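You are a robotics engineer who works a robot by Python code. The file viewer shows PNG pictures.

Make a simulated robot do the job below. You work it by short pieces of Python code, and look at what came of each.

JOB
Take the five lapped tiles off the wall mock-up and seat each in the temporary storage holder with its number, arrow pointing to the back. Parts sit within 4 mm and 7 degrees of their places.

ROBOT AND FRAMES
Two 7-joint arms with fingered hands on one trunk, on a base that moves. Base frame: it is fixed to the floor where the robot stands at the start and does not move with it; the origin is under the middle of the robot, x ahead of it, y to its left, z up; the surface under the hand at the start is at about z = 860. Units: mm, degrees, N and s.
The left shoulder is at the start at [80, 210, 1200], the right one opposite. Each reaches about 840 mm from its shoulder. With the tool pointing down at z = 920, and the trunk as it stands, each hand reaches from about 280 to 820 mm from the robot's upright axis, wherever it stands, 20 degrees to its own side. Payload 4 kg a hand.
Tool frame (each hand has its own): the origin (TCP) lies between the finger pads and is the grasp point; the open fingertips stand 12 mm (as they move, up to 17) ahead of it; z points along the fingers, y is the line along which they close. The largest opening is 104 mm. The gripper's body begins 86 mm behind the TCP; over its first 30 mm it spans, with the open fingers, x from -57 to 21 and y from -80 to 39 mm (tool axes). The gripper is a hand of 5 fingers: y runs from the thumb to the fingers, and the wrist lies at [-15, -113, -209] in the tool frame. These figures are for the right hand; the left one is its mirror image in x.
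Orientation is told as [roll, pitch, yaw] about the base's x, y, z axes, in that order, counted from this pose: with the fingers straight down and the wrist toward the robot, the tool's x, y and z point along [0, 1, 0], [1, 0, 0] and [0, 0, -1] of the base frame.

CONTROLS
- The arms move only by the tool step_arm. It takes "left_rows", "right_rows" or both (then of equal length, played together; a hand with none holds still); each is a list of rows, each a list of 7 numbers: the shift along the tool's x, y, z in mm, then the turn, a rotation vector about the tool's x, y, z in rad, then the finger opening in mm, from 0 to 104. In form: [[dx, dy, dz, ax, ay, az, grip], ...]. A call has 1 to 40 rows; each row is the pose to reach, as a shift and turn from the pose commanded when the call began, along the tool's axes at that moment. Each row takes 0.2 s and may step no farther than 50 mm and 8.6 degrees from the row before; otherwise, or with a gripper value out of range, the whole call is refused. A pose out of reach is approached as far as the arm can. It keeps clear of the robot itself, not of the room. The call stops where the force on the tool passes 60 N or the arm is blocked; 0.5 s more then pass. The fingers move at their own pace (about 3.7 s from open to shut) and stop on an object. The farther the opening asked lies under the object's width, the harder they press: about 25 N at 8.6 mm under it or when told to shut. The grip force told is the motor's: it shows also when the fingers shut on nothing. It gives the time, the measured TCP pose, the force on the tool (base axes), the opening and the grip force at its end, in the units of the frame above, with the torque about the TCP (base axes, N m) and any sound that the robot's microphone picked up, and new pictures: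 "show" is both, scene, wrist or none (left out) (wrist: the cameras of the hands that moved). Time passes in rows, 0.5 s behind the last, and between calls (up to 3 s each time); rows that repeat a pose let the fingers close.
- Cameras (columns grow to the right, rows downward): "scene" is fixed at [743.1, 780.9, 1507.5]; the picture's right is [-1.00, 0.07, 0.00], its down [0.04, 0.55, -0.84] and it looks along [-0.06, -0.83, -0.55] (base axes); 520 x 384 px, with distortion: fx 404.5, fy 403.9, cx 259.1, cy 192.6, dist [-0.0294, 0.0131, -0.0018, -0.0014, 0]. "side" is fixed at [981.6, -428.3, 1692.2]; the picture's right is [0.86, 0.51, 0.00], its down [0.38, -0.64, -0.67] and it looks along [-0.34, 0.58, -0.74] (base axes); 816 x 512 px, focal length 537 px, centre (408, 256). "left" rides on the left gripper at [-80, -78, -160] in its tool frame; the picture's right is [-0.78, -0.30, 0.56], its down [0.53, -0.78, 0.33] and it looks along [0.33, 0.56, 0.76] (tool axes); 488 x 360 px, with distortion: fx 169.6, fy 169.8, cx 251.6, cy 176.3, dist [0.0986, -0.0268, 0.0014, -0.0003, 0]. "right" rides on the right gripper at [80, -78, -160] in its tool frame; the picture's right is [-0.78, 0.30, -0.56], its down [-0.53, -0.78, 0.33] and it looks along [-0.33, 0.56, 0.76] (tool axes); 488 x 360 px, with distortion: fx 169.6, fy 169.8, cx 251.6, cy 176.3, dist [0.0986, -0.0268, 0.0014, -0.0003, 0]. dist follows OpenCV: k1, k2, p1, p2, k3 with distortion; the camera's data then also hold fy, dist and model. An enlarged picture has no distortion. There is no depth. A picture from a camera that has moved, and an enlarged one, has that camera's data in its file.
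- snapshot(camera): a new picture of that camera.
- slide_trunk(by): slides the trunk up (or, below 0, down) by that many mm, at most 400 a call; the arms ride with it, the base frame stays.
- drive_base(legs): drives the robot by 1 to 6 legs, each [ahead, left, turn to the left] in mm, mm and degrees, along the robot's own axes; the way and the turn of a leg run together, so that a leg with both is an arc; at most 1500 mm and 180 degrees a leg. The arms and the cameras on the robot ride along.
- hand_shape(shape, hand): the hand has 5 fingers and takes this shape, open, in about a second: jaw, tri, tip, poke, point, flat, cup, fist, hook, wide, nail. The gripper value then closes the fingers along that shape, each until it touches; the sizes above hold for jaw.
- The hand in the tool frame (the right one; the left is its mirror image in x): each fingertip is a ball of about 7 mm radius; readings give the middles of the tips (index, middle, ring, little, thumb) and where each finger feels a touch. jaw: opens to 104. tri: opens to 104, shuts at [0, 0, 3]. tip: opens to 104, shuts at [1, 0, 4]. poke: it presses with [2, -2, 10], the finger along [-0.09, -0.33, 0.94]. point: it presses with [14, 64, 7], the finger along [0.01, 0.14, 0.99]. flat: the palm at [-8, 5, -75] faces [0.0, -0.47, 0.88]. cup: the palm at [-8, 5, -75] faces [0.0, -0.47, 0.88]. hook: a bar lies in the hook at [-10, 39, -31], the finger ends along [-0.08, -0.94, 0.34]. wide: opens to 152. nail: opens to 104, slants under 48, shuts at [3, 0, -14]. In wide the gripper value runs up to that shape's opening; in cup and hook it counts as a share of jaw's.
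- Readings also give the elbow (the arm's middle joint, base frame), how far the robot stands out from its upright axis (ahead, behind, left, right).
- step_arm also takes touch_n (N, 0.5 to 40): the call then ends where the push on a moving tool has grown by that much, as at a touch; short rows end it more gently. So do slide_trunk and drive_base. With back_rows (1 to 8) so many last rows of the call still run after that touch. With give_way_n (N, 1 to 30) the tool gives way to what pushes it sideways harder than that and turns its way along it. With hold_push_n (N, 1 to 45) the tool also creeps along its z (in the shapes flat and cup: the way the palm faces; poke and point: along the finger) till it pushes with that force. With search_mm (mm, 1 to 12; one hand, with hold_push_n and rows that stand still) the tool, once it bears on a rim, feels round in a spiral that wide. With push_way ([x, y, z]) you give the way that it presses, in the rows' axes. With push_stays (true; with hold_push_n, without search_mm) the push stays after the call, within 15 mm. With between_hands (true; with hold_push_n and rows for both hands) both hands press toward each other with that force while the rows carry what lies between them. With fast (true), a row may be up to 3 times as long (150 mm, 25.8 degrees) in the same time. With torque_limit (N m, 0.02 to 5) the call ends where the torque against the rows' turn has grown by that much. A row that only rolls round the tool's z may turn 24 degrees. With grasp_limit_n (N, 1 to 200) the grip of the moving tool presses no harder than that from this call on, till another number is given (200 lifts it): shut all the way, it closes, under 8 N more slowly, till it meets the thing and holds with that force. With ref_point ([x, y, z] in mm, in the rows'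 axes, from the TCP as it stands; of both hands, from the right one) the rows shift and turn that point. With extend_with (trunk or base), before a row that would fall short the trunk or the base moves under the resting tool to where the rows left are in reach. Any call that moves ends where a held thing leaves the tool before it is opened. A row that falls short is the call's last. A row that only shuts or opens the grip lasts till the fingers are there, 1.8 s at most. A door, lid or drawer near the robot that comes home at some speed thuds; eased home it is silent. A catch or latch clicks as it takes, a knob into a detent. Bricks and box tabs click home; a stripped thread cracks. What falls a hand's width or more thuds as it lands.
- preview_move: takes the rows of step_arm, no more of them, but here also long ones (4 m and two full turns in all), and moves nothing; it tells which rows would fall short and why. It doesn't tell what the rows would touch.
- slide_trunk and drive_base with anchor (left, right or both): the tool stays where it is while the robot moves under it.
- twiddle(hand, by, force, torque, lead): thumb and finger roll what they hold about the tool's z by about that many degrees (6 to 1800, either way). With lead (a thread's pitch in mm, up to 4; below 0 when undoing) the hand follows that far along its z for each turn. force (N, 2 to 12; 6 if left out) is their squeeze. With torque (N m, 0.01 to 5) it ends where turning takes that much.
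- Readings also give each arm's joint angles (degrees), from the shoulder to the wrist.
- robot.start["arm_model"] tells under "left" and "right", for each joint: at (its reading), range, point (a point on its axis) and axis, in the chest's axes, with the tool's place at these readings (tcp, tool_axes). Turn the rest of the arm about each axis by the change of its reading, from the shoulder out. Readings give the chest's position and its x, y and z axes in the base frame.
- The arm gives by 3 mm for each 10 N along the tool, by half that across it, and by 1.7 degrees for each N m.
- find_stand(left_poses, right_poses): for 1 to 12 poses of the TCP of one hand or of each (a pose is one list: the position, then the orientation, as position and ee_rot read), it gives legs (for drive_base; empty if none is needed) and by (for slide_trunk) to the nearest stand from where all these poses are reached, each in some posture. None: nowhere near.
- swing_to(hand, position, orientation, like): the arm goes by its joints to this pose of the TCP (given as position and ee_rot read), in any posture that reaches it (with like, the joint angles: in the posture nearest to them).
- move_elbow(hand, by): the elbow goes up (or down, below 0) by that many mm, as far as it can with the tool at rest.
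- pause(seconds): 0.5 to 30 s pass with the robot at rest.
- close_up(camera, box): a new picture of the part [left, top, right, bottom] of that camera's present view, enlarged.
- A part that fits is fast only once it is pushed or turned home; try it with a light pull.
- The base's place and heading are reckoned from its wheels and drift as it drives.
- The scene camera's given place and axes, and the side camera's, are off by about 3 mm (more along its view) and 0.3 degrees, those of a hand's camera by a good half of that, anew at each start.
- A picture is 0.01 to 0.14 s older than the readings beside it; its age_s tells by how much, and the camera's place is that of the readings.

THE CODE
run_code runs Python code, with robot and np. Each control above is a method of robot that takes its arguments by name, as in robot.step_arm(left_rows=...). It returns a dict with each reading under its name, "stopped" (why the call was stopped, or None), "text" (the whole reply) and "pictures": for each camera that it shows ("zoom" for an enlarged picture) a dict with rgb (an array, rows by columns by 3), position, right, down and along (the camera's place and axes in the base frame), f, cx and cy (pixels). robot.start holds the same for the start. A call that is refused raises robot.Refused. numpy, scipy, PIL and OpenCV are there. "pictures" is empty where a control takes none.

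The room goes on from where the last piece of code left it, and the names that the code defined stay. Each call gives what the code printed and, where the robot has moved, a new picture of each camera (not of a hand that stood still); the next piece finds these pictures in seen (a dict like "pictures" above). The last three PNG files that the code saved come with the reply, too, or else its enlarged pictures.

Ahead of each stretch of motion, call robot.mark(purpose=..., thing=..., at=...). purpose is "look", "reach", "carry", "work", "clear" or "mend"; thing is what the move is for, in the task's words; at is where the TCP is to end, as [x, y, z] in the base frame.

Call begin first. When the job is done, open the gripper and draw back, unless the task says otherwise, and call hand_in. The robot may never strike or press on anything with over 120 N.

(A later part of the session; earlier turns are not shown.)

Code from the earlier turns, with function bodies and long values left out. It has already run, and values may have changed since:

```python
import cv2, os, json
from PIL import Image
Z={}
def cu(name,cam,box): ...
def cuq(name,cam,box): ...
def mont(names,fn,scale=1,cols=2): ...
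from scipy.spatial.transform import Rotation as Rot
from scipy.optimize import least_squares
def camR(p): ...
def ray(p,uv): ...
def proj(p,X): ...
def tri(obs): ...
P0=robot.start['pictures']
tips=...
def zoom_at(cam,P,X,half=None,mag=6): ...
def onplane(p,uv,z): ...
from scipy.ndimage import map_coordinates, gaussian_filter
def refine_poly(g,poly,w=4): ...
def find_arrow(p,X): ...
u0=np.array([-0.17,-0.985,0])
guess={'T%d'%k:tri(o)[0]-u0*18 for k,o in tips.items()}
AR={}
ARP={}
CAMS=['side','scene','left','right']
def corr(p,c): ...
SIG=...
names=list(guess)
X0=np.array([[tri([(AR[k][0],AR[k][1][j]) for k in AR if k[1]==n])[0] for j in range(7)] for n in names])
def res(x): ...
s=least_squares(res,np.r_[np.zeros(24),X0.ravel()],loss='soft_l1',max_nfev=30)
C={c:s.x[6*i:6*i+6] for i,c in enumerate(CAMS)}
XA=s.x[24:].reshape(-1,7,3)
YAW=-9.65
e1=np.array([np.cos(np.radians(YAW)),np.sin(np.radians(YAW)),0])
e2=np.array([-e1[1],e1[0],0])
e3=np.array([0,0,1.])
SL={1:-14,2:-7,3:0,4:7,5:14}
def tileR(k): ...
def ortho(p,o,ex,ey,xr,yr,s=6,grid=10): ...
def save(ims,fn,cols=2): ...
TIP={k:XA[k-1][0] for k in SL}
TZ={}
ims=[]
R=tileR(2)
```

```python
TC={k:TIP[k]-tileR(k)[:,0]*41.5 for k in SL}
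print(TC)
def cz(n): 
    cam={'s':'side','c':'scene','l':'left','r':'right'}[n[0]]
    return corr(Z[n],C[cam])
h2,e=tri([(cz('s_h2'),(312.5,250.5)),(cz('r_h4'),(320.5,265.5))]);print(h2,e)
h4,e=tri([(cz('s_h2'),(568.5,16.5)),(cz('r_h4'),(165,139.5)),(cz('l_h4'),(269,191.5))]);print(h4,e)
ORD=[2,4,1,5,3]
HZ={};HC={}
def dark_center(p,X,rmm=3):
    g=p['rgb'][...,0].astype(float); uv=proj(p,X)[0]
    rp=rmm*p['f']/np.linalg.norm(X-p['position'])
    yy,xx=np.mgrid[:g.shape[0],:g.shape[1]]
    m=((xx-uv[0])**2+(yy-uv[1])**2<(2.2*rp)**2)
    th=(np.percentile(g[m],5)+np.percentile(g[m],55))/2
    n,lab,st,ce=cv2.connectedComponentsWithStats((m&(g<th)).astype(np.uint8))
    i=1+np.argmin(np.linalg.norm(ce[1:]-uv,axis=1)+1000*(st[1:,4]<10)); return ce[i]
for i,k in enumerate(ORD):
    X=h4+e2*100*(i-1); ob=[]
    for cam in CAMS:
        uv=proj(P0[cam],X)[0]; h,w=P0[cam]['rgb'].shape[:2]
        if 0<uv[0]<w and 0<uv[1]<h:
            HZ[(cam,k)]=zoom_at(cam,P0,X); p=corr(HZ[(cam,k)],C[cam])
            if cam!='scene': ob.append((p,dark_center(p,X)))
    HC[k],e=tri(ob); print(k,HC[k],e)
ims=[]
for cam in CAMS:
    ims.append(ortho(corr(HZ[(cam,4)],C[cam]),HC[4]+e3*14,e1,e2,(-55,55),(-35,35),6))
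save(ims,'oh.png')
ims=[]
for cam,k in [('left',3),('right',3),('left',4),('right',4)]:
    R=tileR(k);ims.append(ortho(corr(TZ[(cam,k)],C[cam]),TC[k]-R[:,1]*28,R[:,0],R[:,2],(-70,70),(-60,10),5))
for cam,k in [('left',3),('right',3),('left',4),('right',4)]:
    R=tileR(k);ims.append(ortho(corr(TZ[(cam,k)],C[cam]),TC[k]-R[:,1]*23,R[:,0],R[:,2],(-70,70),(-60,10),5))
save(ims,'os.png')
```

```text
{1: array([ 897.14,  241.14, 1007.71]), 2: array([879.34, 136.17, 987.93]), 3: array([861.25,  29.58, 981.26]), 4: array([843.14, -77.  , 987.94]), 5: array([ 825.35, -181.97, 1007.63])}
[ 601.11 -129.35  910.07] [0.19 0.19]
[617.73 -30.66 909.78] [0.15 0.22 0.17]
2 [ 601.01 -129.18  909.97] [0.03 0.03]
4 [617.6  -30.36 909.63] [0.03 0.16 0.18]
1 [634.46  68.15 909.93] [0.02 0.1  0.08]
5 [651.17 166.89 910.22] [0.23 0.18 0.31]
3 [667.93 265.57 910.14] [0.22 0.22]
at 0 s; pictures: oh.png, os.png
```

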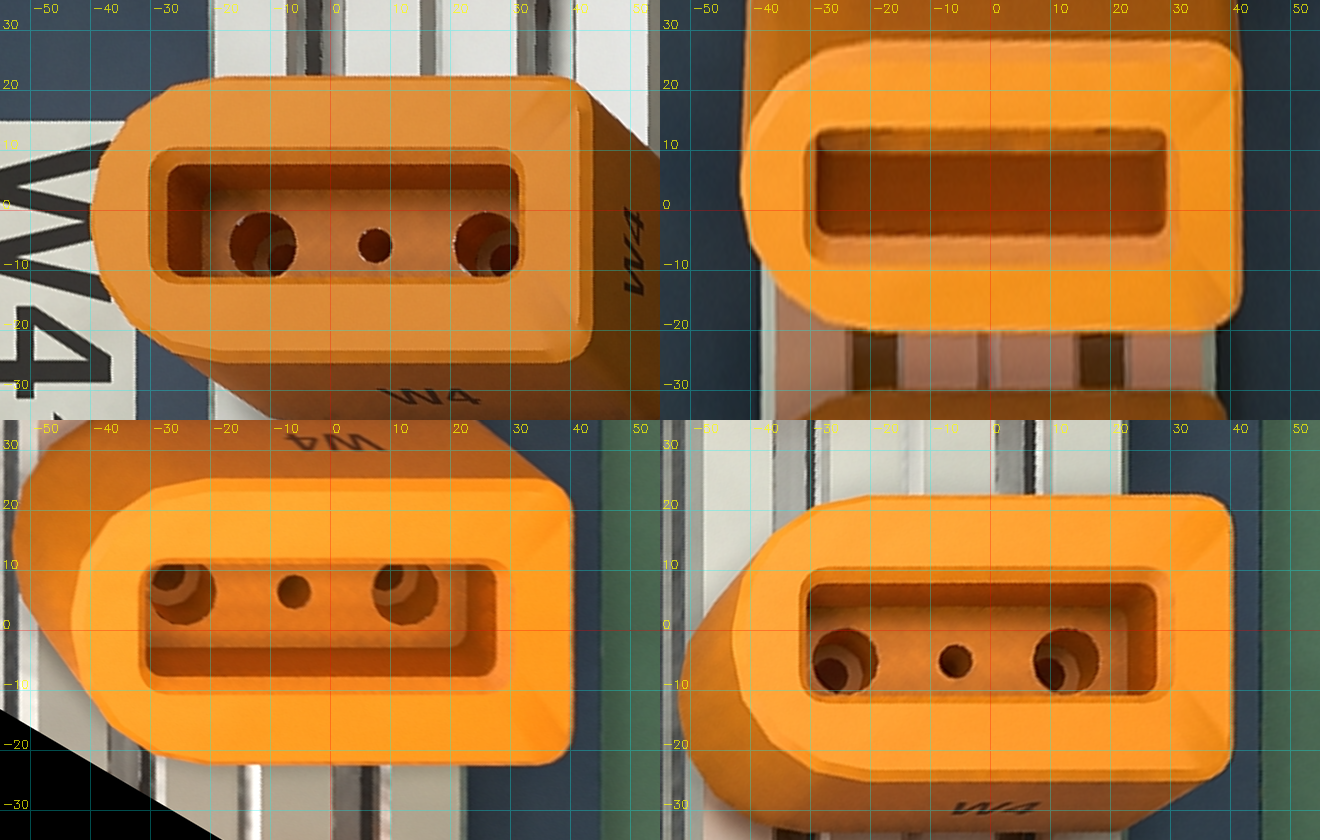

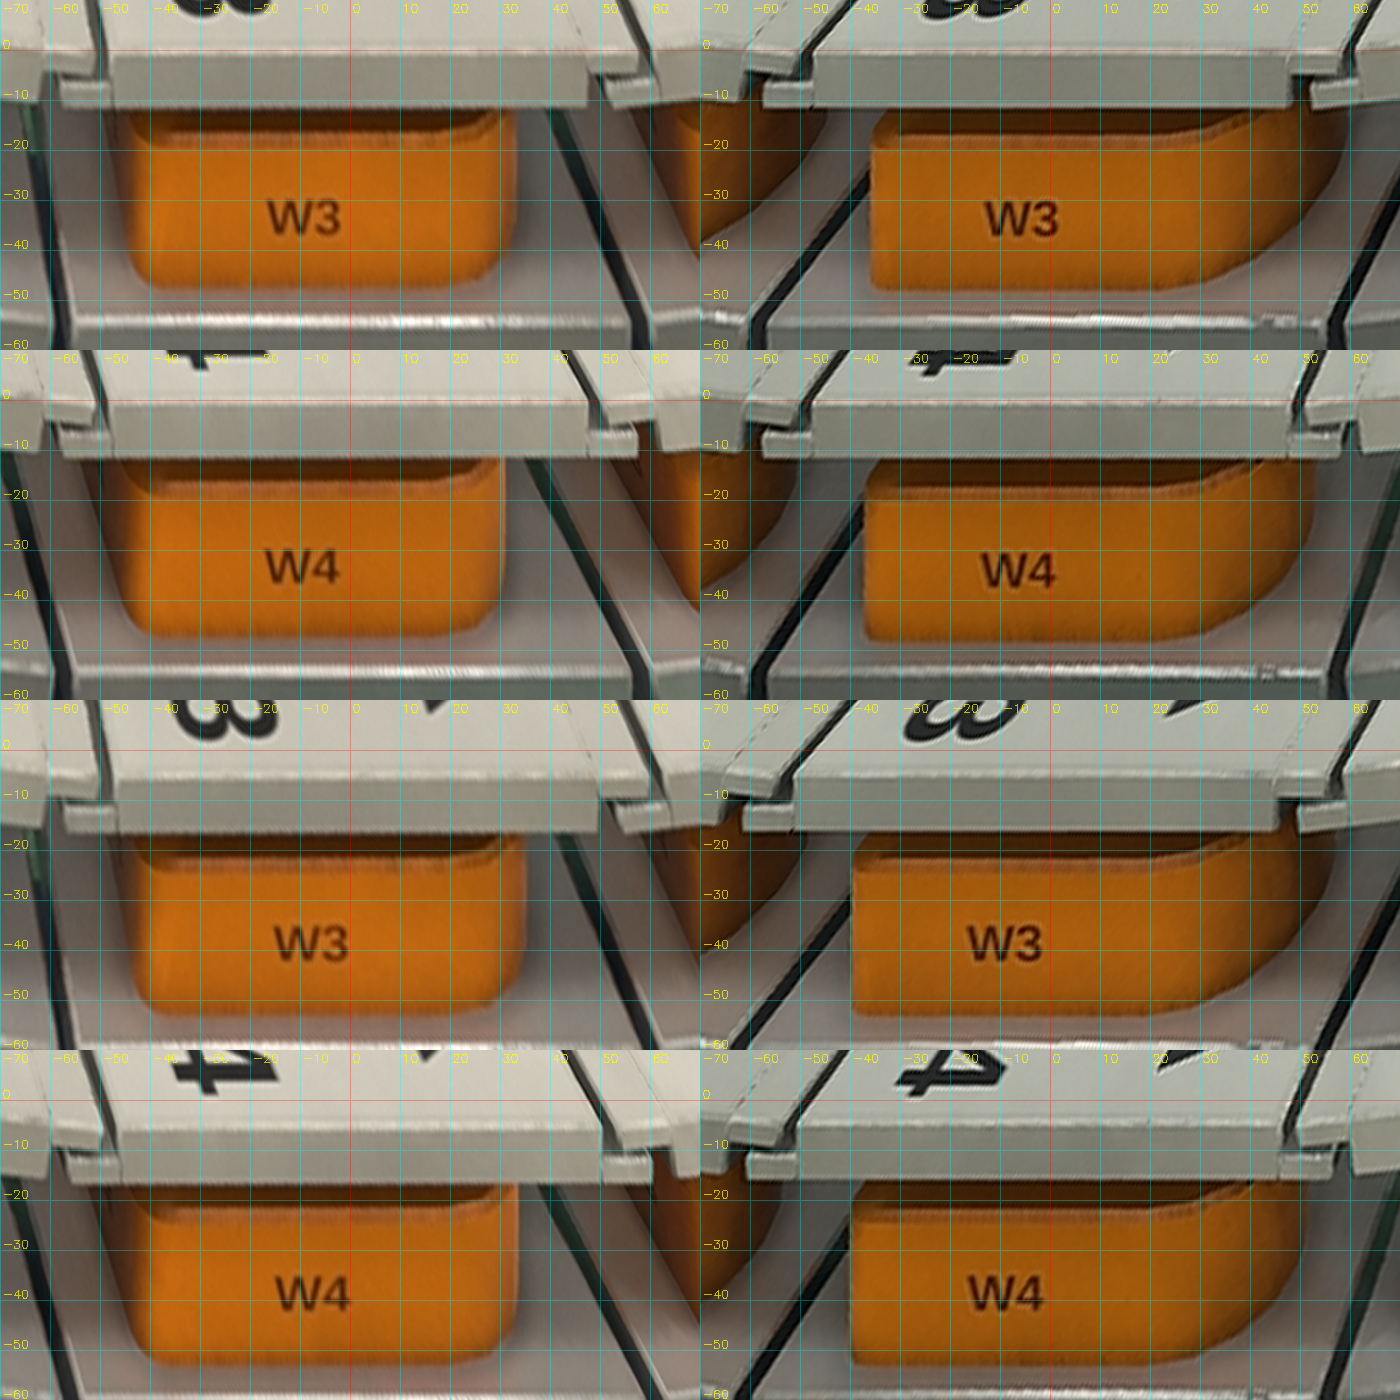

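```python
ps=corr(P0['side'],C['side']); pc=corr(P0['scene'],C['scene']); pr=corr(P0['right'],C['right']); pl=corr(P0['left'],C['left'])
print('edge',onplane(ps,(86,470),860),onplane(ps,(478,153),860),onplane(ps,(650,12),860),onplane(pc,(339,154),860),onplane(pc,(147,145),860),onplane(ps,(745,283),860))
HCm=np.mean([HC[k] for k in ORD],0)
HP={k:HCm+e2*100.08*(i-2) for i,k in enumerate(ORD)}
for k in HP: HP[k][2]=910.0
print({k:HP[k]-HC[k] for k in HP})
R0=np.array([[0,1,0],[1,0,0],[0,0,-1.]]).T
def rpy2R(r): return Rot.from_euler('xyz',r,degrees=True).as_matrix()@R0
def R2rpy(R): return Rot.from_matrix(R@R0.T).as_euler('xyz',degrees=True)
def toolR(T): return np.array([-T[:,0],T[:,1],-T[:,2]]).T
RS=np.array([e1,e2,e3]).T
poses=[]
for k in SL:
    poses.append(list(TC[k]+tileR(k)[:,2]*1)+list(R2rpy(toolR(tileR(k)))))
    poses.append(list(HP[k]+e3*34)+list(R2rpy(toolR(RS))))
print(np.array(poses))
r=robot.find_stand(right_poses=[[float(a) for a in p] for p in poses]); print(r['text'])
cu('s_base','side',[60,200,400,480]); cu('c_base','scene',[320,200,520,384]); cu('s_hand','side',[0,130,260,360])
```

```text
edge [ 395.62 -414.67  860.  ] [574.91 608.72 860.  ] [ 750.03 1645.01  860.  ] [ 396.93 -419.56  860.  ] [1059.27 -526.16  860.  ] [1217.22  496.67  860.  ]
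{2: array([-0.13,  0.06,  0.03]), 4: array([ 0.06, -0.09,  0.37]), 1: array([-0.03,  0.07,  0.07]), 5: array([ 0.04, -0.01, -0.22]), 3: array([ 0.06, -0.03, -0.14])}
[[ 897.1   240.9  1008.68   14.      0.     -9.65]
 [ 634.43   68.21  944.      0.      0.     80.35]
 [ 879.32  136.05  988.92    7.      0.     -9.65]
 [ 600.88 -129.11  944.      0.      0.     80.35]
 [ 861.25   29.58  982.26    0.      0.     -9.65]
 [ 667.99  265.54  944.      0.      0.     80.35]
 [ 843.16  -76.88  988.94   -7.      0.     -9.65]
 [ 617.66  -30.45  944.      0.      0.     80.35]
 [ 825.39 -181.73 1008.6   -14.      0.     -9.65]
 [ 651.21  166.88  944.      0.      0.     80.35]]
legs: [[300.0, 150.0, 0.0]]
by: 0.0
s_base {'position': array([ 981.6, -428.3, 1692.2]), 'right': array([0.86, 0.51, 0.  ]), 'down': array([ 0.38, -0.64, -0.67]), 'along': array([-0.34,  0.58, -0.74]), 'f': 982.0, 'cx': 733.5, 'cy': 102.4, 'age_s': 0.031, 'rgb': (512, 816, 3)}
c_base {'position': array([ 743.1,  780.9, 1507.5]), 'right': array([-1.  ,  0.07,  0.  ]), 'down': array([ 0.04,  0.55, -0.84]), 'along': array([-0.06, -0.83, -0.55]), 'f': 828.2, 'cx': -29.4, 'cy': -15.3, 'age_s': 0.04, 'rgb': (385, 520, 3)}
s_hand {'position': array([ 981.6, -428.3, 1692.2]), 'right': array([0.86, 0.51, 0.  ]), 'down': array([ 0.38, -0.64, -0.67]), 'along': array([-0.34,  0.58, -0.74]), 'f': 1195.5, 'cx': 908.2, 'cy': 280.5, 'age_s': 0.031, 'rgb': (512, 816, 3)}
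at 0 s; pictures: scene, side, s_base.png, c_base.png, s_hand.png
```

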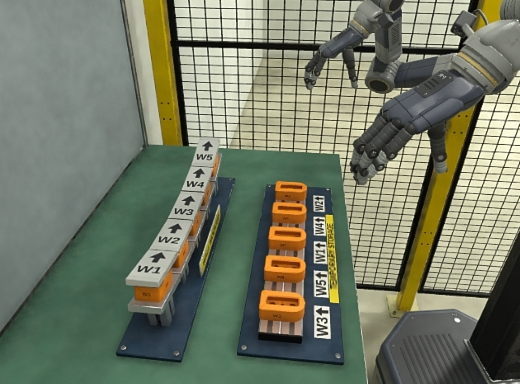

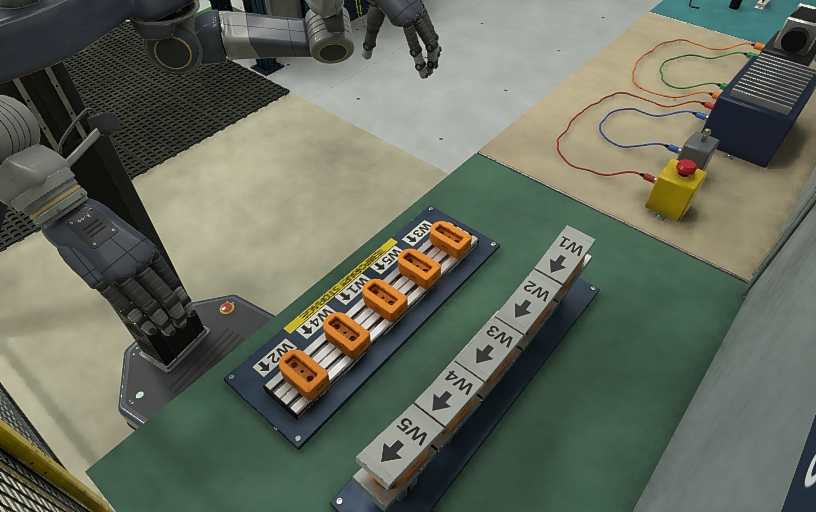

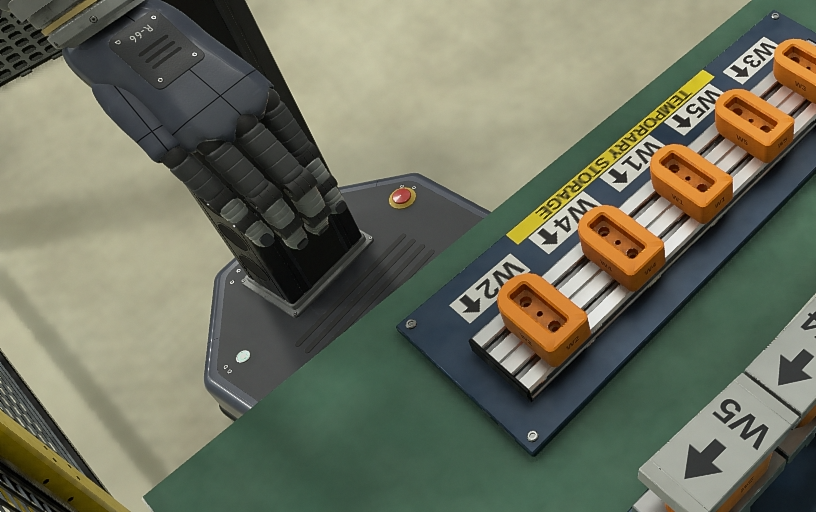

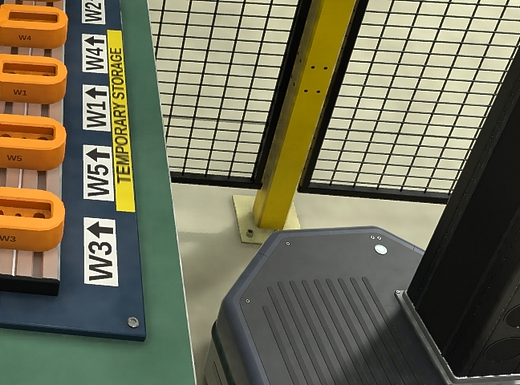

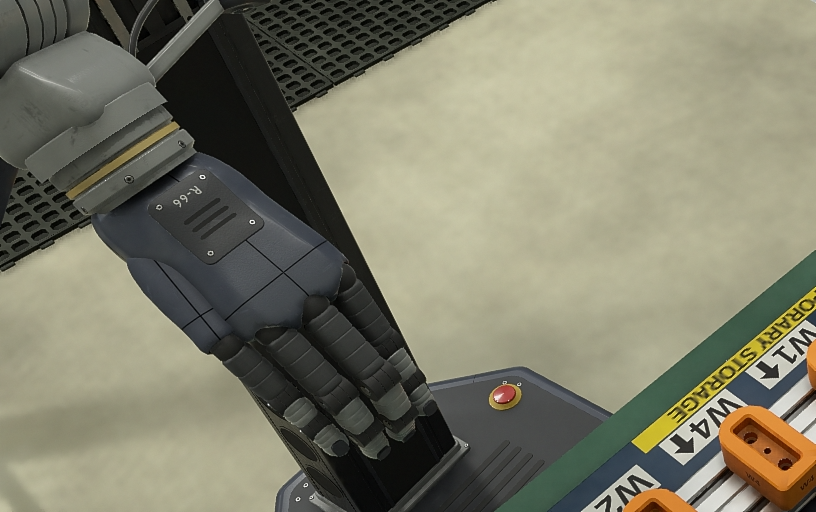

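```python
print('lamp',*tri([(cz('s_base'),(243,357)),(cz('c_base'),(381,250))]))
zb=tri([(cz('s_base'),(243,357)),(cz('c_base'),(381,250))])[0][2]
for uv in [(280,230),(380,226),(228,298),(210,330)]: print(onplane(cz('c_base'),uv,zb))
for uv in [(415,175),(207,380),(218,270)]: print(onplane(cz('s_base'),uv,zb))
AM=robot.start['arm_model']['right']
qa=np.array(AM['at']); PT=np.array(AM['point']); AX=np.array(AM['axis']); AX/=np.linalg.norm(AX,axis=1)[:,None]; RG=np.array(AM['range'])
def rod(a,t):
    K=np.array([[0,-a[2],a[1]],[a[2],0,-a[0]],[-a[1],a[0],0]]); return np.eye(3)+np.sin(t)*K+(1-np.cos(t))*K@K
def fk(q):
    R=np.eye(3); t=np.zeros(3); pts=[]
    for i in range(7):
        pts.append(R@PT[i]+t)
        Ri=rod(AX[i],np.radians(q[i]-qa[i])); t=t+R@(PT[i]-Ri@PT[i]); R=R@Ri
    return R@np.array(AM['tcp'])+t, R@np.array(AM['tool_axes']).T, np.array(pts)
def ik(p,R,q0=qa):
    mid=RG.mean(1); hw=(RG[:,1]-RG[:,0])/2
    def f(q):
        a,b,_=fk(q); return np.r_[a-p,Rot.from_matrix(b@R.T).as_rotvec()*200,2*((q-mid)/hw)**5]
    s=least_squares(f,np.clip(q0,RG[:,0]+1,RG[:,1]-1),bounds=(RG[:,0],RG[:,1]),max_nfev=60)
    return s.x,np.linalg.norm(s.fun[:6])
def stand(x,y,h,z=1200,verbose=True):
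    Rb=rod(e3,np.radians(h)); o=np.array([x,y,z]); out=[]
    for p in poses:
        for up in [0,70] if p[2]>960 else [0,60]:
            q,e=ik(Rb.T@(np.array(p[:3])+e3*up-o),Rb.T@rpy2R(p[3:]))
            out.append(np.r_[q,e,np.minimum(q-RG[:,0],RG[:,1]-q).min(),Rb@fk(q)[2][3]+o])
    out=np.array(out)
    if verbose: print(out.round(0))
    return out
for st in [(300,150,0),(210,200,20),(200,150,30),(190,100,40),(210,200,30)]:
    o=stand(*st,verbose=False); print(st,'edge dist',(461-np.dot(st[:2],e1[:2])).round(),'err',o[:,7].max().round(1),'margin',o[:,8].min().round(1),'elbow',o[:,3].min().round(),o[:,3].max().round())
o=stand(200,150,30)
```

```text
lamp [ -79.11 -182.38  250.8 ] [0.34 0.34]
[  90.2  -239.41  250.8 ]
[-104.25 -237.24  250.8 ]
[236.78 -98.81 250.8 ]
[287.11 -39.42 250.8 ]
[-95.56 234.09 250.8 ]
[ -96.3  -238.57  250.8 ]
[-244.83  -91.38  250.8 ]
(300, 150, 0) edge dist 190.0 err 0.1 margin 9.5 elbow 67.0 123.0
(210, 200, 20) edge dist 287.0 err 5.0 margin 0.0 elbow 73.0 115.0
(200, 150, 30) edge dist 289.0 err 51.0 margin 0.0 elbow 75.0 120.0
(190, 100, 40) edge dist 290.0 err 90.7 margin 0.0 elbow 76.0 123.0
(210, 200, 30) edge dist 287.0 err 72.7 margin 0.0 elbow 83.0 120.0
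[[  39.   72.  -64.   77.   35.  -84.   70.    0.   31.  648.  -54. 1098.]
 [  41.   89.  -73.   75.   53.  -83.   75.    0.   32.  662.  -69. 1191.]
 [  97.   42.  -70.  119.   77.  -98.  -40.    0.   10.  431. -179.  972.]
 [  93.   58.  -65.  120.   92.  -94.  -30.    0.   14.  468. -226. 1035.]
 [  54.   68.  -66.   88.   35.  -88.   61.    0.   27.  615. -121. 1079.]
 [  54.   82.  -68.   87.   49.  -90.   65.    0.   25.  634. -133. 1153.]
 [ 107.   51.  -57.   96.   86. -115.  -66.   51.    0.  406. -217. 1002.]
 [ 107.   60.  -55.   99.   98. -115.  -57.   46.    0.  413. -246. 1042.]
 [  71.   72.  -74.   95.   41.  -86.   55.    0.   29.  573. -194. 1101.]
 [  69.   80.  -68.   94.   49.  -92.   54.    0.   23.  589. -193. 1143.]
 [  55.   59.  -76.  106.   68.  -73.   -8.    0.   41.  594. -119. 1042.]
 [  53.   69.  -71.  107.   76.  -77.   -3.    0.   38.  621. -119. 1088.]
 [  81.   64.  -65.   97.   35.  -91.   34.    0.   24.  523. -212. 1060.]
 [  82.   79.  -65.   96.   49.  -94.   39.    0.   21.  539. -234. 1134.]
 [ 107.   36.  -57.  115.   80. -115.  -57.    2.    0.  394. -161.  951.]
 [ 106.   51.  -55.  116.   95. -111.  -46.    0.    1.  412. -216. 1002.]
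 [  81.   54.  -43.   96.   22.  -97.    6.    0.   18.  506. -184. 1011.]
 [  89.   75.  -55.   93.   44.  -97.   19.    0.   18.  506. -248. 1111.]
 [  78.   54.  -78.  116.   74.  -80.  -21.    0.   29.  519. -186. 1022.]
 [  75.   68.  -73.  117.   86.  -79.  -13.    0.   30.  554. -203. 1084.]]
at 0 s; pictures: none, as the robot has not moved
```

```python
import time
t0=time.time()
for d in [300]:
  for y in [50,100,150,200]:
    for h in [0,10,20]:
        x=(461-d-y*e1[1])/e1[0]
        o=stand(x,y,h,verbose=False); print(round(x),y,h,'err',o[:,7].max().round(1),'margin',o[:,8].min().round(1),'elbow',o[:,3].min().round(),o[:,3].max().round())
print(time.time()-t0)
```

```text
172 50 0 err 28.0 margin 0.0 elbow 2.0 99.0
172 50 10 err 1.6 margin 0.0 elbow 2.0 106.0
172 50 20 err 0.1 margin 10.6 elbow 34.0 113.0
180 100 0 err 4.6 margin 0.0 elbow 2.0 99.0
180 100 10 err 0.0 margin 18.9 elbow 31.0 107.0
180 100 20 err 0.1 margin 5.6 elbow 49.0 113.0
189 150 0 err 0.1 margin 24.5 elbow 27.0 99.0
189 150 10 err 0.1 margin 13.3 elbow 46.0 106.0
189 150 20 err 0.1 margin 1.7 elbow 61.0 113.0
197 200 0 err 0.1 margin 26.4 elbow 42.0 99.0
197 200 10 err 0.1 margin 9.3 elbow 57.0 107.0
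197 200 20 err 0.1 margin 0.0 elbow 69.0 113.0
22.164093255996704
at 0 s; pictures: none, as the robot has not moved
```

```python
def edge_model(p,o,ex,ey,xr,yr,s=6,th=None,step=6):
    im=ortho(p,o,ex,ey,xr,yr,s,grid=0); g=gaussian_filter(cv2.cvtColor(im,cv2.COLOR_RGB2GRAY).astype(float),1.5)
    th=(np.percentile(g,4)+np.percentile(g,80))/2
    cs,_=cv2.findContours((g<th).astype(np.uint8),cv2.RETR_LIST,cv2.CHAIN_APPROX_NONE)
    gy,gx=np.gradient(g); P=[];N=[]
    for c in cs:
        c=c[:,0]
        if len(c)<60: continue
        for i in range(0,len(c),step):
            x,y=c[i]
            if min(x,y)<3 or x>g.shape[1]-4 or y>g.shape[0]-4: continue
            n=np.array([gx[y,x],gy[y,x]]); m=np.linalg.norm(n); n/=m
            ok=True
            for j in (-5,5):
                a,b=c[(i+j)%len(c)]; n2=np.array([gx[b,a],gy[b,a]]); ok&=n@n2/(np.linalg.norm(n2)+1e-9)>0.93
            if not ok: continue
            q=np.array([x,y])+n*(th-g[y,x])/m
            P.append([xr[0]+q[0]/s,yr[1]-q[1]/s,0]); N.append([n[0],-n[1],0])
    return np.array(P),np.array(N),im
TM={};LM={};ims=[]
for k in SL:
    R=tileR(k); P,N,im=edge_model(corr(TZ[('side',k)],C['side']),TC[k],R[:,0],R[:,1],(-44,45),(-25.5,25.5)); TM[k]=(P,N); ims.append(im)
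for k in SL:
    o=XA[names.index('L%d'%k)][0]-e1*13+e2*25
    p=corr(zoom_at('side',P0,o),C['side'])
    P,N,im=edge_model(p,o,-e2,e1,(-38,38),(-15,15)); ims.append(im)
    RL=np.array([-e2,e1,e3]).T; LM[k]=(o+P@RL.T,N@RL.T)
save(ims,'models.png',3)
print([len(TM[k][0]) for k in SL],[len(LM[k][0]) for k in SL])
robot.mark(purpose='reach',thing='tile W2',at=[690,-35,1161])
r=robot.drive_base(legs=[[196,198,0]]); print(r['text'])
```

```text
[279, 290, 284, 282, 301] [259, 283, 265, 268, 273]
time_s: 2.4
left_position: [722.1, 502.5, 1224.6]
left_ee_rot: [-0.1, 0.2, -0.4]
left_wrist_force: [0.1, -0.2, 0.7]
left_torque: [0.0, 0.02, 0.02]
left_opening: 103.9
left_gripper_force: 0.0
left_shape: jaw
left_fingertips: [[-6.0, 58.0, 3.3], [10.7, 59.2, 4.5], [28.2, 60.6, 0.1], [42.9, 56.7, -19.4], [0.2, -59.1, 1.8]]
left_joint angles: [43.2, 88.7, -29.7, 84.0, 56.0, -115.5, 17.6]
left_elbow: [493.2, 614.0, 1175.3]
right_position: [690.8, -39.5, 1160.6]
right_ee_rot: [-0.1, 0.3, -0.3]
right_wrist_force: [0.3, 0.5, -0.8]
right_torque: [-0.01, 0.02, 0.0]
right_opening: 103.9
right_gripper_force: 0.1
right_shape: jaw
right_fingertips: [[5.9, 57.3, 3.6], [-10.8, 58.7, 3.9], [-27.0, 59.8, 0.7], [-43.1, 57.5, -18.5], [0.0, -58.4, 2.6]]
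right_joint angles: [41.0, 80.2, -38.3, 102.3, 56.0, -115.4, 34.3]
right_elbow: [489.3, -218.5, 1132.5]
trunk travel left (down, up): [-575.0, 265.0]
robot x, y, heading: [196.1, 191.8, -0.2]
stands out: [600.0, 270.0, 496.0, 487.0]
chest position: [201.4, 194.9, 1200.4]
chest axes: [[1.0, -0.0045, -0.0036], [0.0045, 1.0, -0.001], [0.0036, 0.001, 1.0]]
at 2 s; pictures: scene, right, left, side, models.png
```

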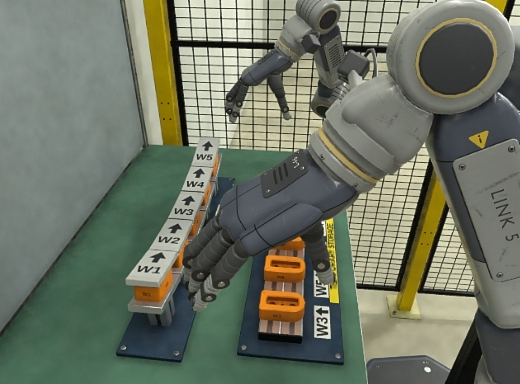

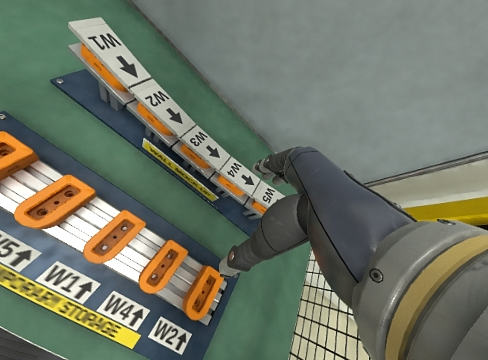

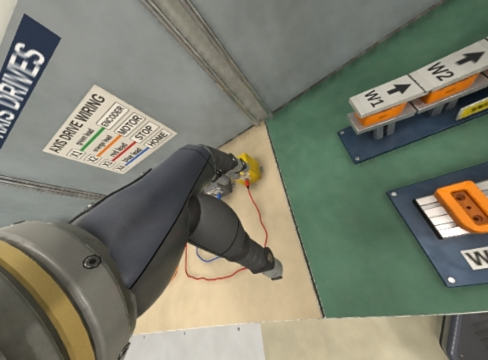

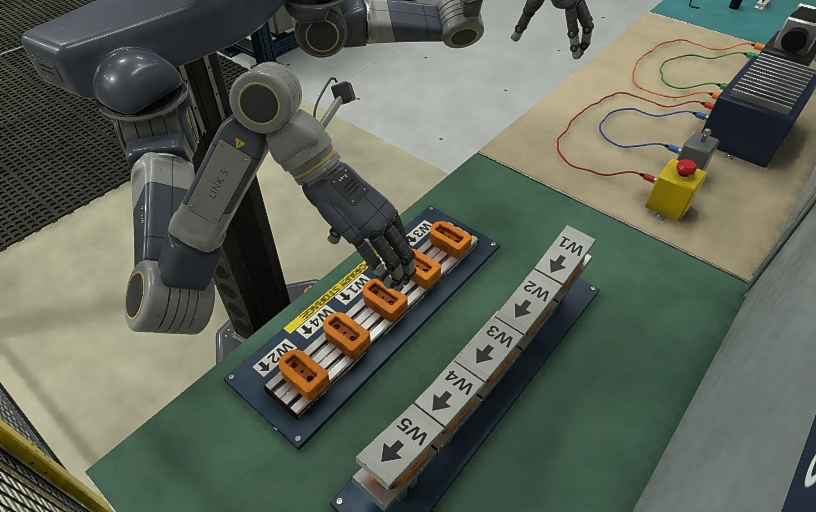

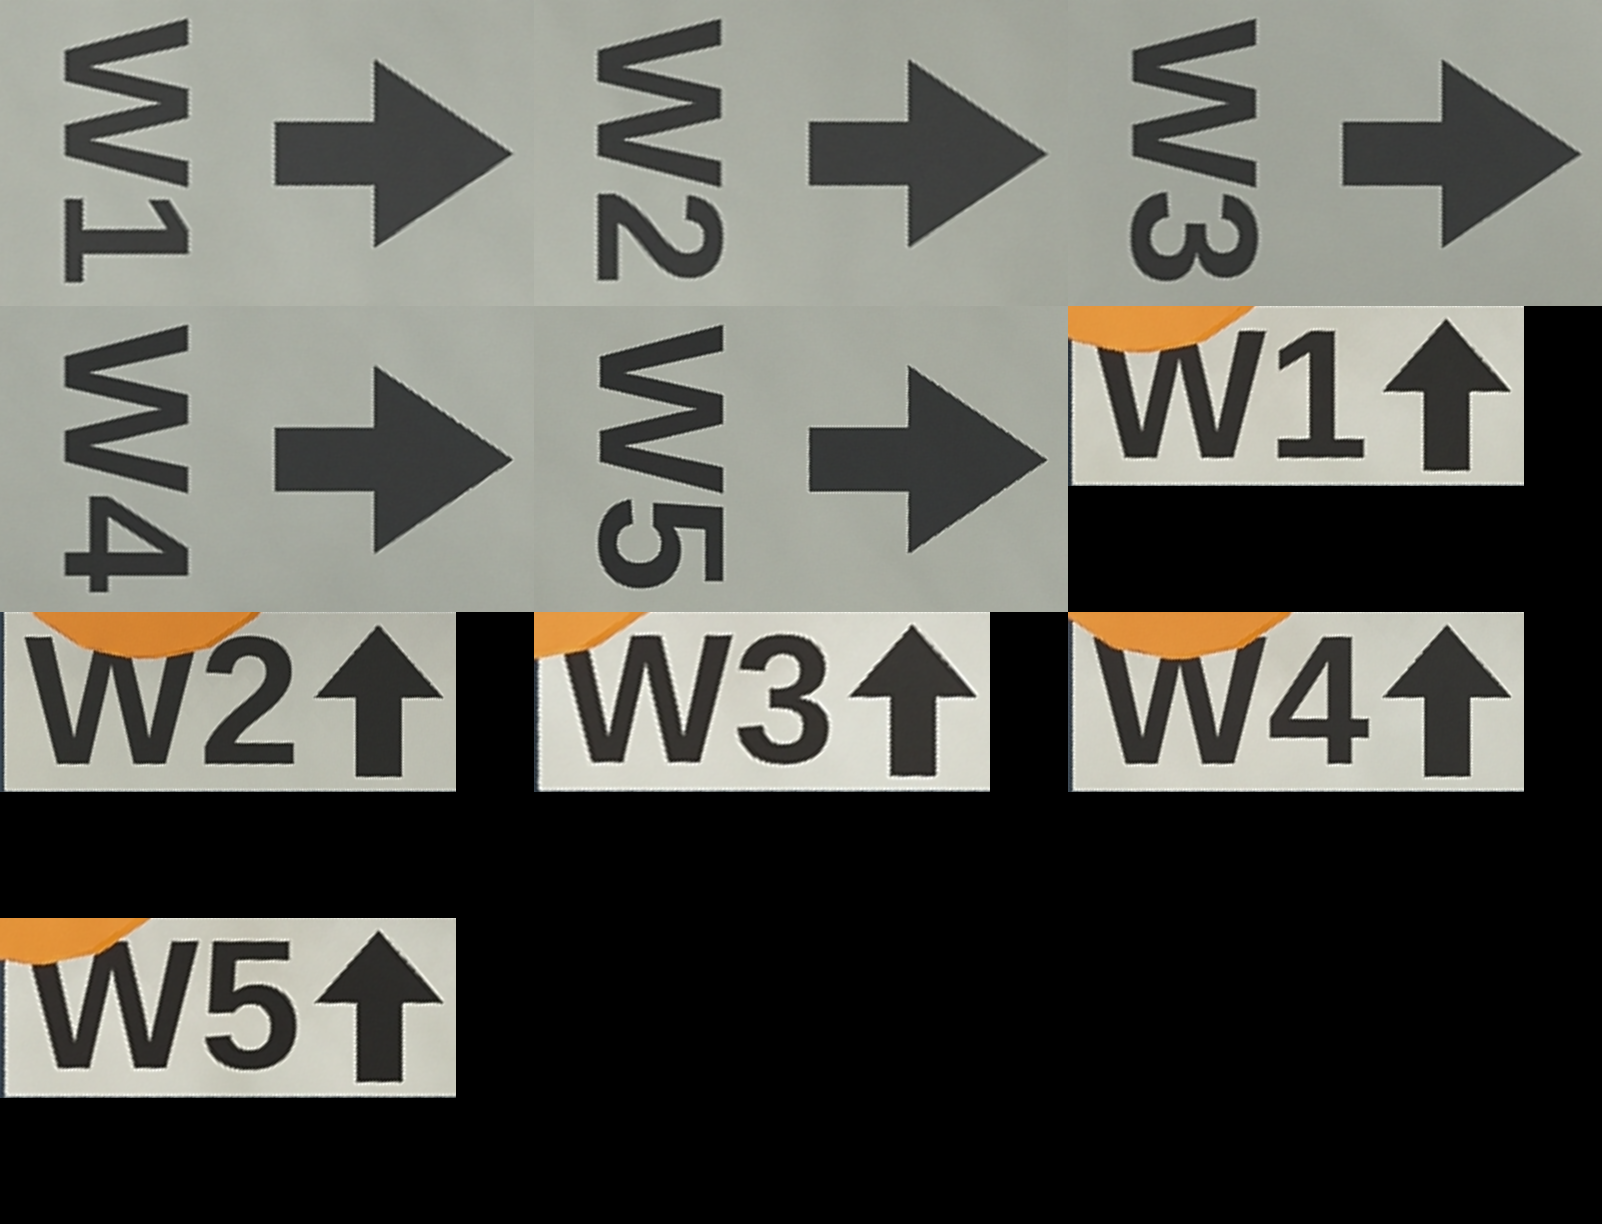

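```python
def gray(p):
    if '_g' not in p: p['_g']=gaussian_filter(cv2.cvtColor(p['rgb'],cv2.COLOR_RGB2GRAY).astype(float),0.8)
    return p['_g']
def pn(p,P,N,W):
    T=np.cross(W,N); uv=proj(p,P); t=proj(p,P+T*0.1)-uv; d=proj(p,P+N*0.1)-uv
    n=np.stack([-t[:,1],t[:,0]],1); n/=np.linalg.norm(n,axis=1)[:,None]; n*=np.sign((n*d).sum(1))[:,None]
    return uv,n
def coarse(p,P,N,W,rad):
    g=gaussian_filter(gray(p),1.5); gy,gx=np.gradient(g); uv,n=pn(p,P,N,W); rad=int(rad)
    gx=np.pad(gx,rad+1); gy=np.pad(gy,rad+1); S=np.zeros((2*rad+1,2*rad+1)); h,w=g.shape
    for (x,y),(a,b) in zip(np.round(uv).astype(int),n):
        if 0<=x<w and 0<=y<h: S+=np.clip(a*gx[y+1:y+2+2*rad,x+1:x+2+2*rad]+b*gy[y+1:y+2+2*rad,x+1:x+2+2*rad],-15,15)
    j,i=np.unravel_index(S.argmax(),S.shape); return np.array([i-rad,j-rad]),S.max()/len(P)
def match(p,P,N,W,w,sh=0,con=45):
    g=gray(p); uv,n=pn(p,P,N,W); uv=uv+sh; ds=np.arange(-w-3,w+3.01,0.5)
    v=map_coordinates(g,[uv[:,1:2]+ds*n[:,1:2],uv[:,0:1]+ds*n[:,0:1]],order=1,mode='nearest')
    gr=np.gradient(v,axis=1); i=6+gr[:,6:-6].argmax(1); ar=np.arange(len(P))
    idx=i[:,None]+np.arange(-4,5); gg=gr[ar[:,None],idx]; gg=np.maximum(gg-0.5*gg[:,4:5],0)+1e-9
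    d=(gg*ds[idx]).sum(1)/gg.sum(1)
    ok=(v[ar,i+6]-v[ar,i-6]>con)&(uv>4).all(1)&(uv[:,0]<g.shape[1]-5)&(uv[:,1]<g.shape[0]-5)&(np.abs(d)<w-0.2)
    return uv+n*d[:,None],n,ok
def track(items,piv,radmm=12,prior=None,show=None,minsc=1.5):
    # items: (pic,P,N,W) in world; gives the rigid change (dR,dt about piv) of the model
    x=np.zeros(6); its=[]
    for p,P,N,W in items:
        depth=(P.mean(0)-p['position'])@p['along']
        sh,sc=coarse(p,P,N,W,min(60,radmm*p['f']/depth))
        if sc>minsc: its.append((p,P,N,W,sh))
    if not its: return None
    for it,w in enumerate([6,5,3,2,2]):
        dR=Rot.from_rotvec(np.radians(x[:3])).as_matrix(); M=[]
        for p,P,N,W,sh in its:
            m,n,ok=match(p,(P-piv)@dR.T+piv+x[3:],N@dR.T,W@dR.T,w,sh if it==0 else 0); M.append((p,P[ok],m[ok],n[ok]))
        def f(x):
            dR=Rot.from_rotvec(np.radians(x[:3])).as_matrix()
            return np.concatenate([((proj(p,(P-piv)@dR.T+piv+x[3:])-m)*n).sum(1) for p,P,m,n in M if len(P)]+[x/np.array(prior if prior is not None else [10,10,10,30,30,30])])
        s=least_squares(f,x,loss='soft_l1' if it<2 else 'cauchy',f_scale=0.7); x=s.x
    dR=Rot.from_rotvec(np.radians(x[:3])).as_matrix()
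    if show:
        ims=[]
        for p,P,m,n in M:
            im=p['rgb'].copy()
            if len(P):
              for u in proj(p,(P-piv)@dR.T+piv+x[3:]): cv2.circle(im,tuple(int(round(a)) for a in u),1,(255,0,0),-1)
            ims.append(im)
        save(ims,show,3)
    return dict(x=x,dR=dR,dt=x[3:],n=[len(m[1]) for m in M],rms=np.sqrt(np.mean(s.fun[:-6]**2)))
def zoom_fit(cam,full,P,marg=8):
    h,w=full['rgb'].shape[:2]; fc=corr(full,C[cam])
    c=(P-fc['position'])@camR(fc); good=(c[:,2]>20)&(np.hypot(c[:,0],c[:,1])/c[:,2]<1.9)
    if good.mean()<0.3: return None
    uv=proj(fc,P[good]); ins=(uv>0).all(1)&(uv[:,0]<w)&(uv[:,1]<h)
    if ins.sum()<0.3*len(P): return None
    uv=uv[ins]; lo=uv.min(0)-marg; hi=uv.max(0)+marg; c=(lo+hi)/2; hs=np.maximum((hi-lo)/2,[w/12,h/12])
    lo=np.maximum(c-hs,0); hi=np.minimum(c+hs,[w,h])
    return corr(robot.close_up(camera=cam,box=[int(lo[0]),int(lo[1]),int(hi[0]),int(hi[1])])['pictures']['zoom'],C[cam])
TP={k:(TC[k].copy(),tileR(k)) for k in SL}   # resting tiles, world
def tmodel(k,pose):
    o,R=pose; P,N=TM[k]; return (o+P@R.T,N@R.T,R[:,2])
def snap(cam): return robot.snapshot(camera=cam)['pictures'][cam]
def tool(r): return np.array(r['right_position'],float),rpy2R(r['right_ee_rot'])
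def locate(r,cam='right',show=None,tiles=None,labels=True):
    full=snap(cam); items=[]
    mods=[tmodel(k,TP[k]) for k in (TP if tiles is None else tiles)]+([(LM[k][0],LM[k][1],e3) for k in SL] if labels else [])
    for P,N,W in mods:
        p=zoom_fit(cam,full,P)
        if p is not None: items.append((p,P,N,W))
    return track(items,tool(r)[0],show=show)
t=locate(r,show='trk.png'); print(t)
LOG=[(r,t)]
print(robot.snapshot(camera='right').keys())
```

```text
{'x': array([-0.05,  0.03, -0.17, -3.75, -2.39, -0.23]), 'dR': array([[ 1.,  0.,  0.],
       [-0.,  1.,  0.],
       [-0., -0.,  1.]]), 'dt': array([-3.75, -2.39, -0.23]), 'n': [277, 284, 275, 272, 210, 253, 275, 260, 191], 'rms': np.float64(0.17059412496510298)}
dict_keys(['stopped', 'text', 'taken', 'pictures'])
at 2 s; pictures: trk.png
```

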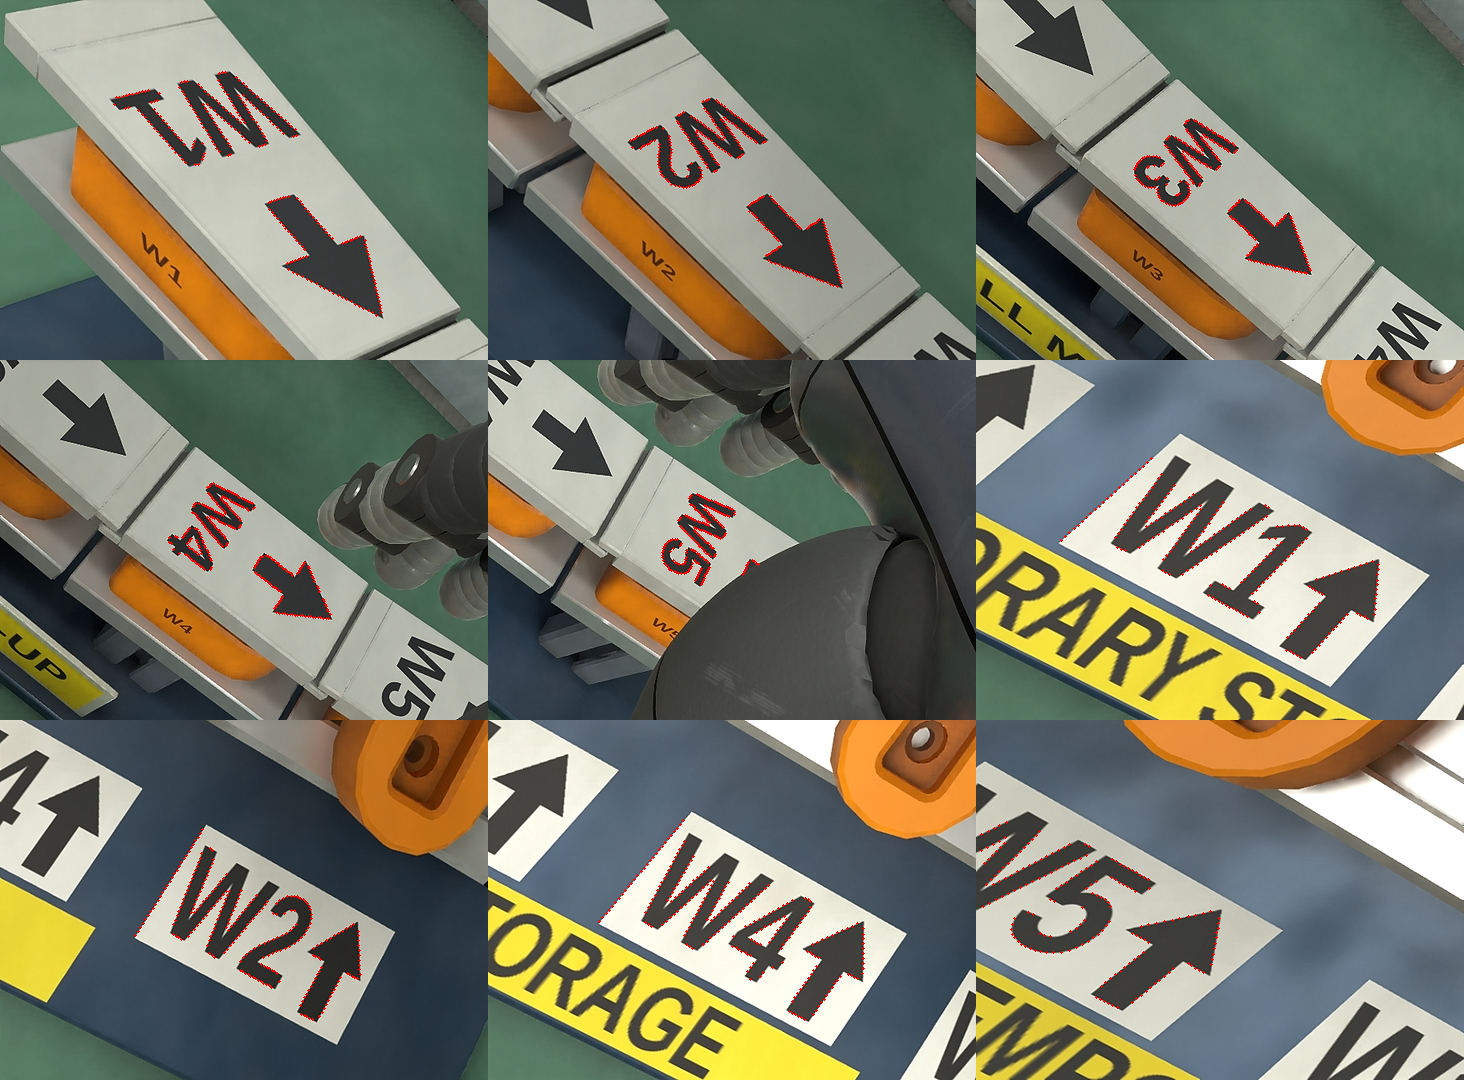

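```python
from scipy.spatial.transform import Slerp
def H(p,R):
    T=np.eye(4); T[:3,:3]=R; T[:3,3]=p; return T
inv=np.linalg.inv
def w2o(r,t):
    piv=tool(r)[0]; return H(piv+t['dt']-t['dR']@piv,t['dR'])
WO=w2o(r,t)
CMD=H(*tool(r)); GRIP=104.
def show6(T): return np.r_[T[:3,3],np.degrees(Rot.from_matrix(T[:3,:3]).as_rotvec())].round(2)
def shift(T,v): T=T.copy(); T[:3,3]+=v; return T
def bez(pts,s):
    pts=[np.array(p,float) for p in pts]
    while len(pts)>1: pts=[a*(1-s)+b*s for a,b in zip(pts[:-1],pts[1:])]
    return pts[0]
def path(T0,T1,ctrl=(),vmax=36,amax=7,rs=(0,1),nmin=2):
    S=np.linspace(0,1,401); P=np.array([bez([T0[:3,3],*ctrl,T1[:3,3]],s) for s in S])
    f=np.clip((S-rs[0])/(rs[1]-rs[0]),0,1)
    if rs!=(0,1): f=f*f*(3-2*f)
    rv=Rot.from_matrix(T1[:3,:3]@T0[:3,:3].T).as_rotvec(); ang=np.degrees(np.linalg.norm(rv))
    cost=np.r_[0,np.cumsum(((np.linalg.norm(np.diff(P,axis=0),axis=1)/vmax)**4+(np.diff(f)*ang/amax)**4)**.25+1e-9)]
    n=max(nmin,int(np.ceil(cost[-1])))
    while True:
        v=np.minimum(1,np.minimum(np.arange(1,n+1),np.arange(n,0,-1))/3.0)
        if v.sum()>=cost[-1]: break
        n+=1
    c=np.cumsum(v)/v.sum()*cost[-1]; out=[]
    for s in np.interp(c,cost,S):
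        out.append(H(bez([T0[:3,3],*ctrl,T1[:3,3]],s),Rot.from_rotvec(rv*np.interp(s,S,f)).as_matrix()@T0[:3,:3]))
    return out
def mkrows(Ts,g):
    gs=np.broadcast_to(g,len(Ts)); rows=[]
    for T,gg in zip(Ts,gs):
        D=inv(CMD)@T; rows.append([float(a) for a in np.r_[D[:3,3],Rot.from_matrix(D[:3,:3]).as_rotvec(),gg]])
    return rows
def brief(r):
    print('\n'.join(l for l in r['text'].split('\n') if not l.startswith(('left_','stands','chest axes','trunk','right_shape'))))
def go(Ts,g=None,**kw):
    global CMD,GRIP,r
    if g is None: g=GRIP
    rows=mkrows(Ts,g); r=robot.step_arm(right_rows=rows,**kw); GRIP=rows[-1][6]
    CMD=Ts[-1] if not r['stopped'] else H(*tool(r))
    print('stopped:',r['stopped']); brief(r); print('meas-cmd',show6(inv(CMD)@H(*tool(r))))
    return r
G=H([-5,0,3],np.diag([-1,1,-1.]))   # tile (top centre) in the tool frame
def grasp_pose(k): return WO@H(*TP[k])@inv(G)
def at(T): return [round(float(a),1) for a in T[:3,3]]
Tg=grasp_pose(2); n=-Tg[:3,2]; Tpre=shift(Tg,n*35)
Ts=path(CMD,Tpre,[Tpre[:3,3]+n*90])
print(len(Ts),robot.preview_move(right_rows=mkrows(Ts+[Tg],74))['text'])
```

```text
11 every row is in reach
right fingertips at the last pose, as now bent (base frame): [[933.0, 133.0, 990.0], [931.0, 116.0, 987.0], [928.0, 99.0, 989.0], [923.0, 82.0, 1006.0], [817.0, 146.0, 990.0]]
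at 2 s; pictures: scene, side
```

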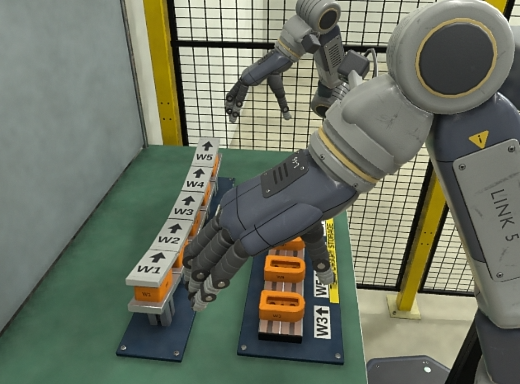

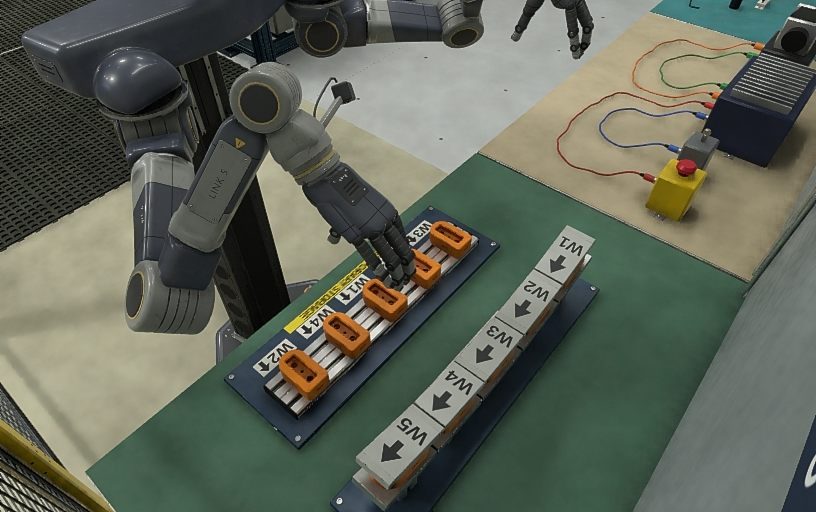

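```python
robot.mark(purpose='reach',thing='tile W2',at=at(Tg))
go(Ts,72)
t=locate(r,show='trk.png'); print(t); LOG.append((r,t))
print(show6(inv(CMD)@w2o(r,t)@inv(WO)@CMD))
p=zoom_at('side',P0,tool(r)[0],mag=4); Image.fromarray(p['rgb']).save('a.png')
```

```text
stopped: None
time_s: 5.8
right_position: [875.0, 130.8, 1028.2]
right_ee_rot: [6.9, -0.1, -9.6]
right_wrist_force: [0.9, -0.2, 0.1]
right_torque: [-0.01, 0.04, -0.01]
right_opening: 72.0
right_gripper_force: 0.0
right_fingertips: [[6.4, 42.4, 4.1], [-10.8, 43.2, 4.3], [-27.3, 44.4, 0.1], [-42.6, 43.6, -13.2], [-0.3, -43.7, 3.1]]
right_joint angles: [12.1, 78.9, -62.3, 62.1, 40.7, -79.9, 53.1]
right_elbow: [558.7, -95.3, 1134.6]
right joints allow a turn about the tool's z of: [60.0, -90.0]
robot x, y, heading: [196.1, 191.8, -0.2]
chest position: [199.7, 193.7, 1201.7]
meas-cmd [-2.47 -0.63 -2.75 -0.09 -0.04 -0.23]
{'x': array([-0.01, -0.05, -0.2 , -2.91, -2.79,  0.32]), 'dR': array([[ 1.,  0., -0.],
       [-0.,  1.,  0.],
       [ 0., -0.,  1.]]), 'dt': array([-2.91, -2.79,  0.32]), 'n': [279, 290, 65], 'rms': np.float64(0.14625370381858424)}
[ 0.42  0.37 -0.76 -0.07  0.05  0.03]
at 6 s; pictures: scene, right, side, trk.png, a.png
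```

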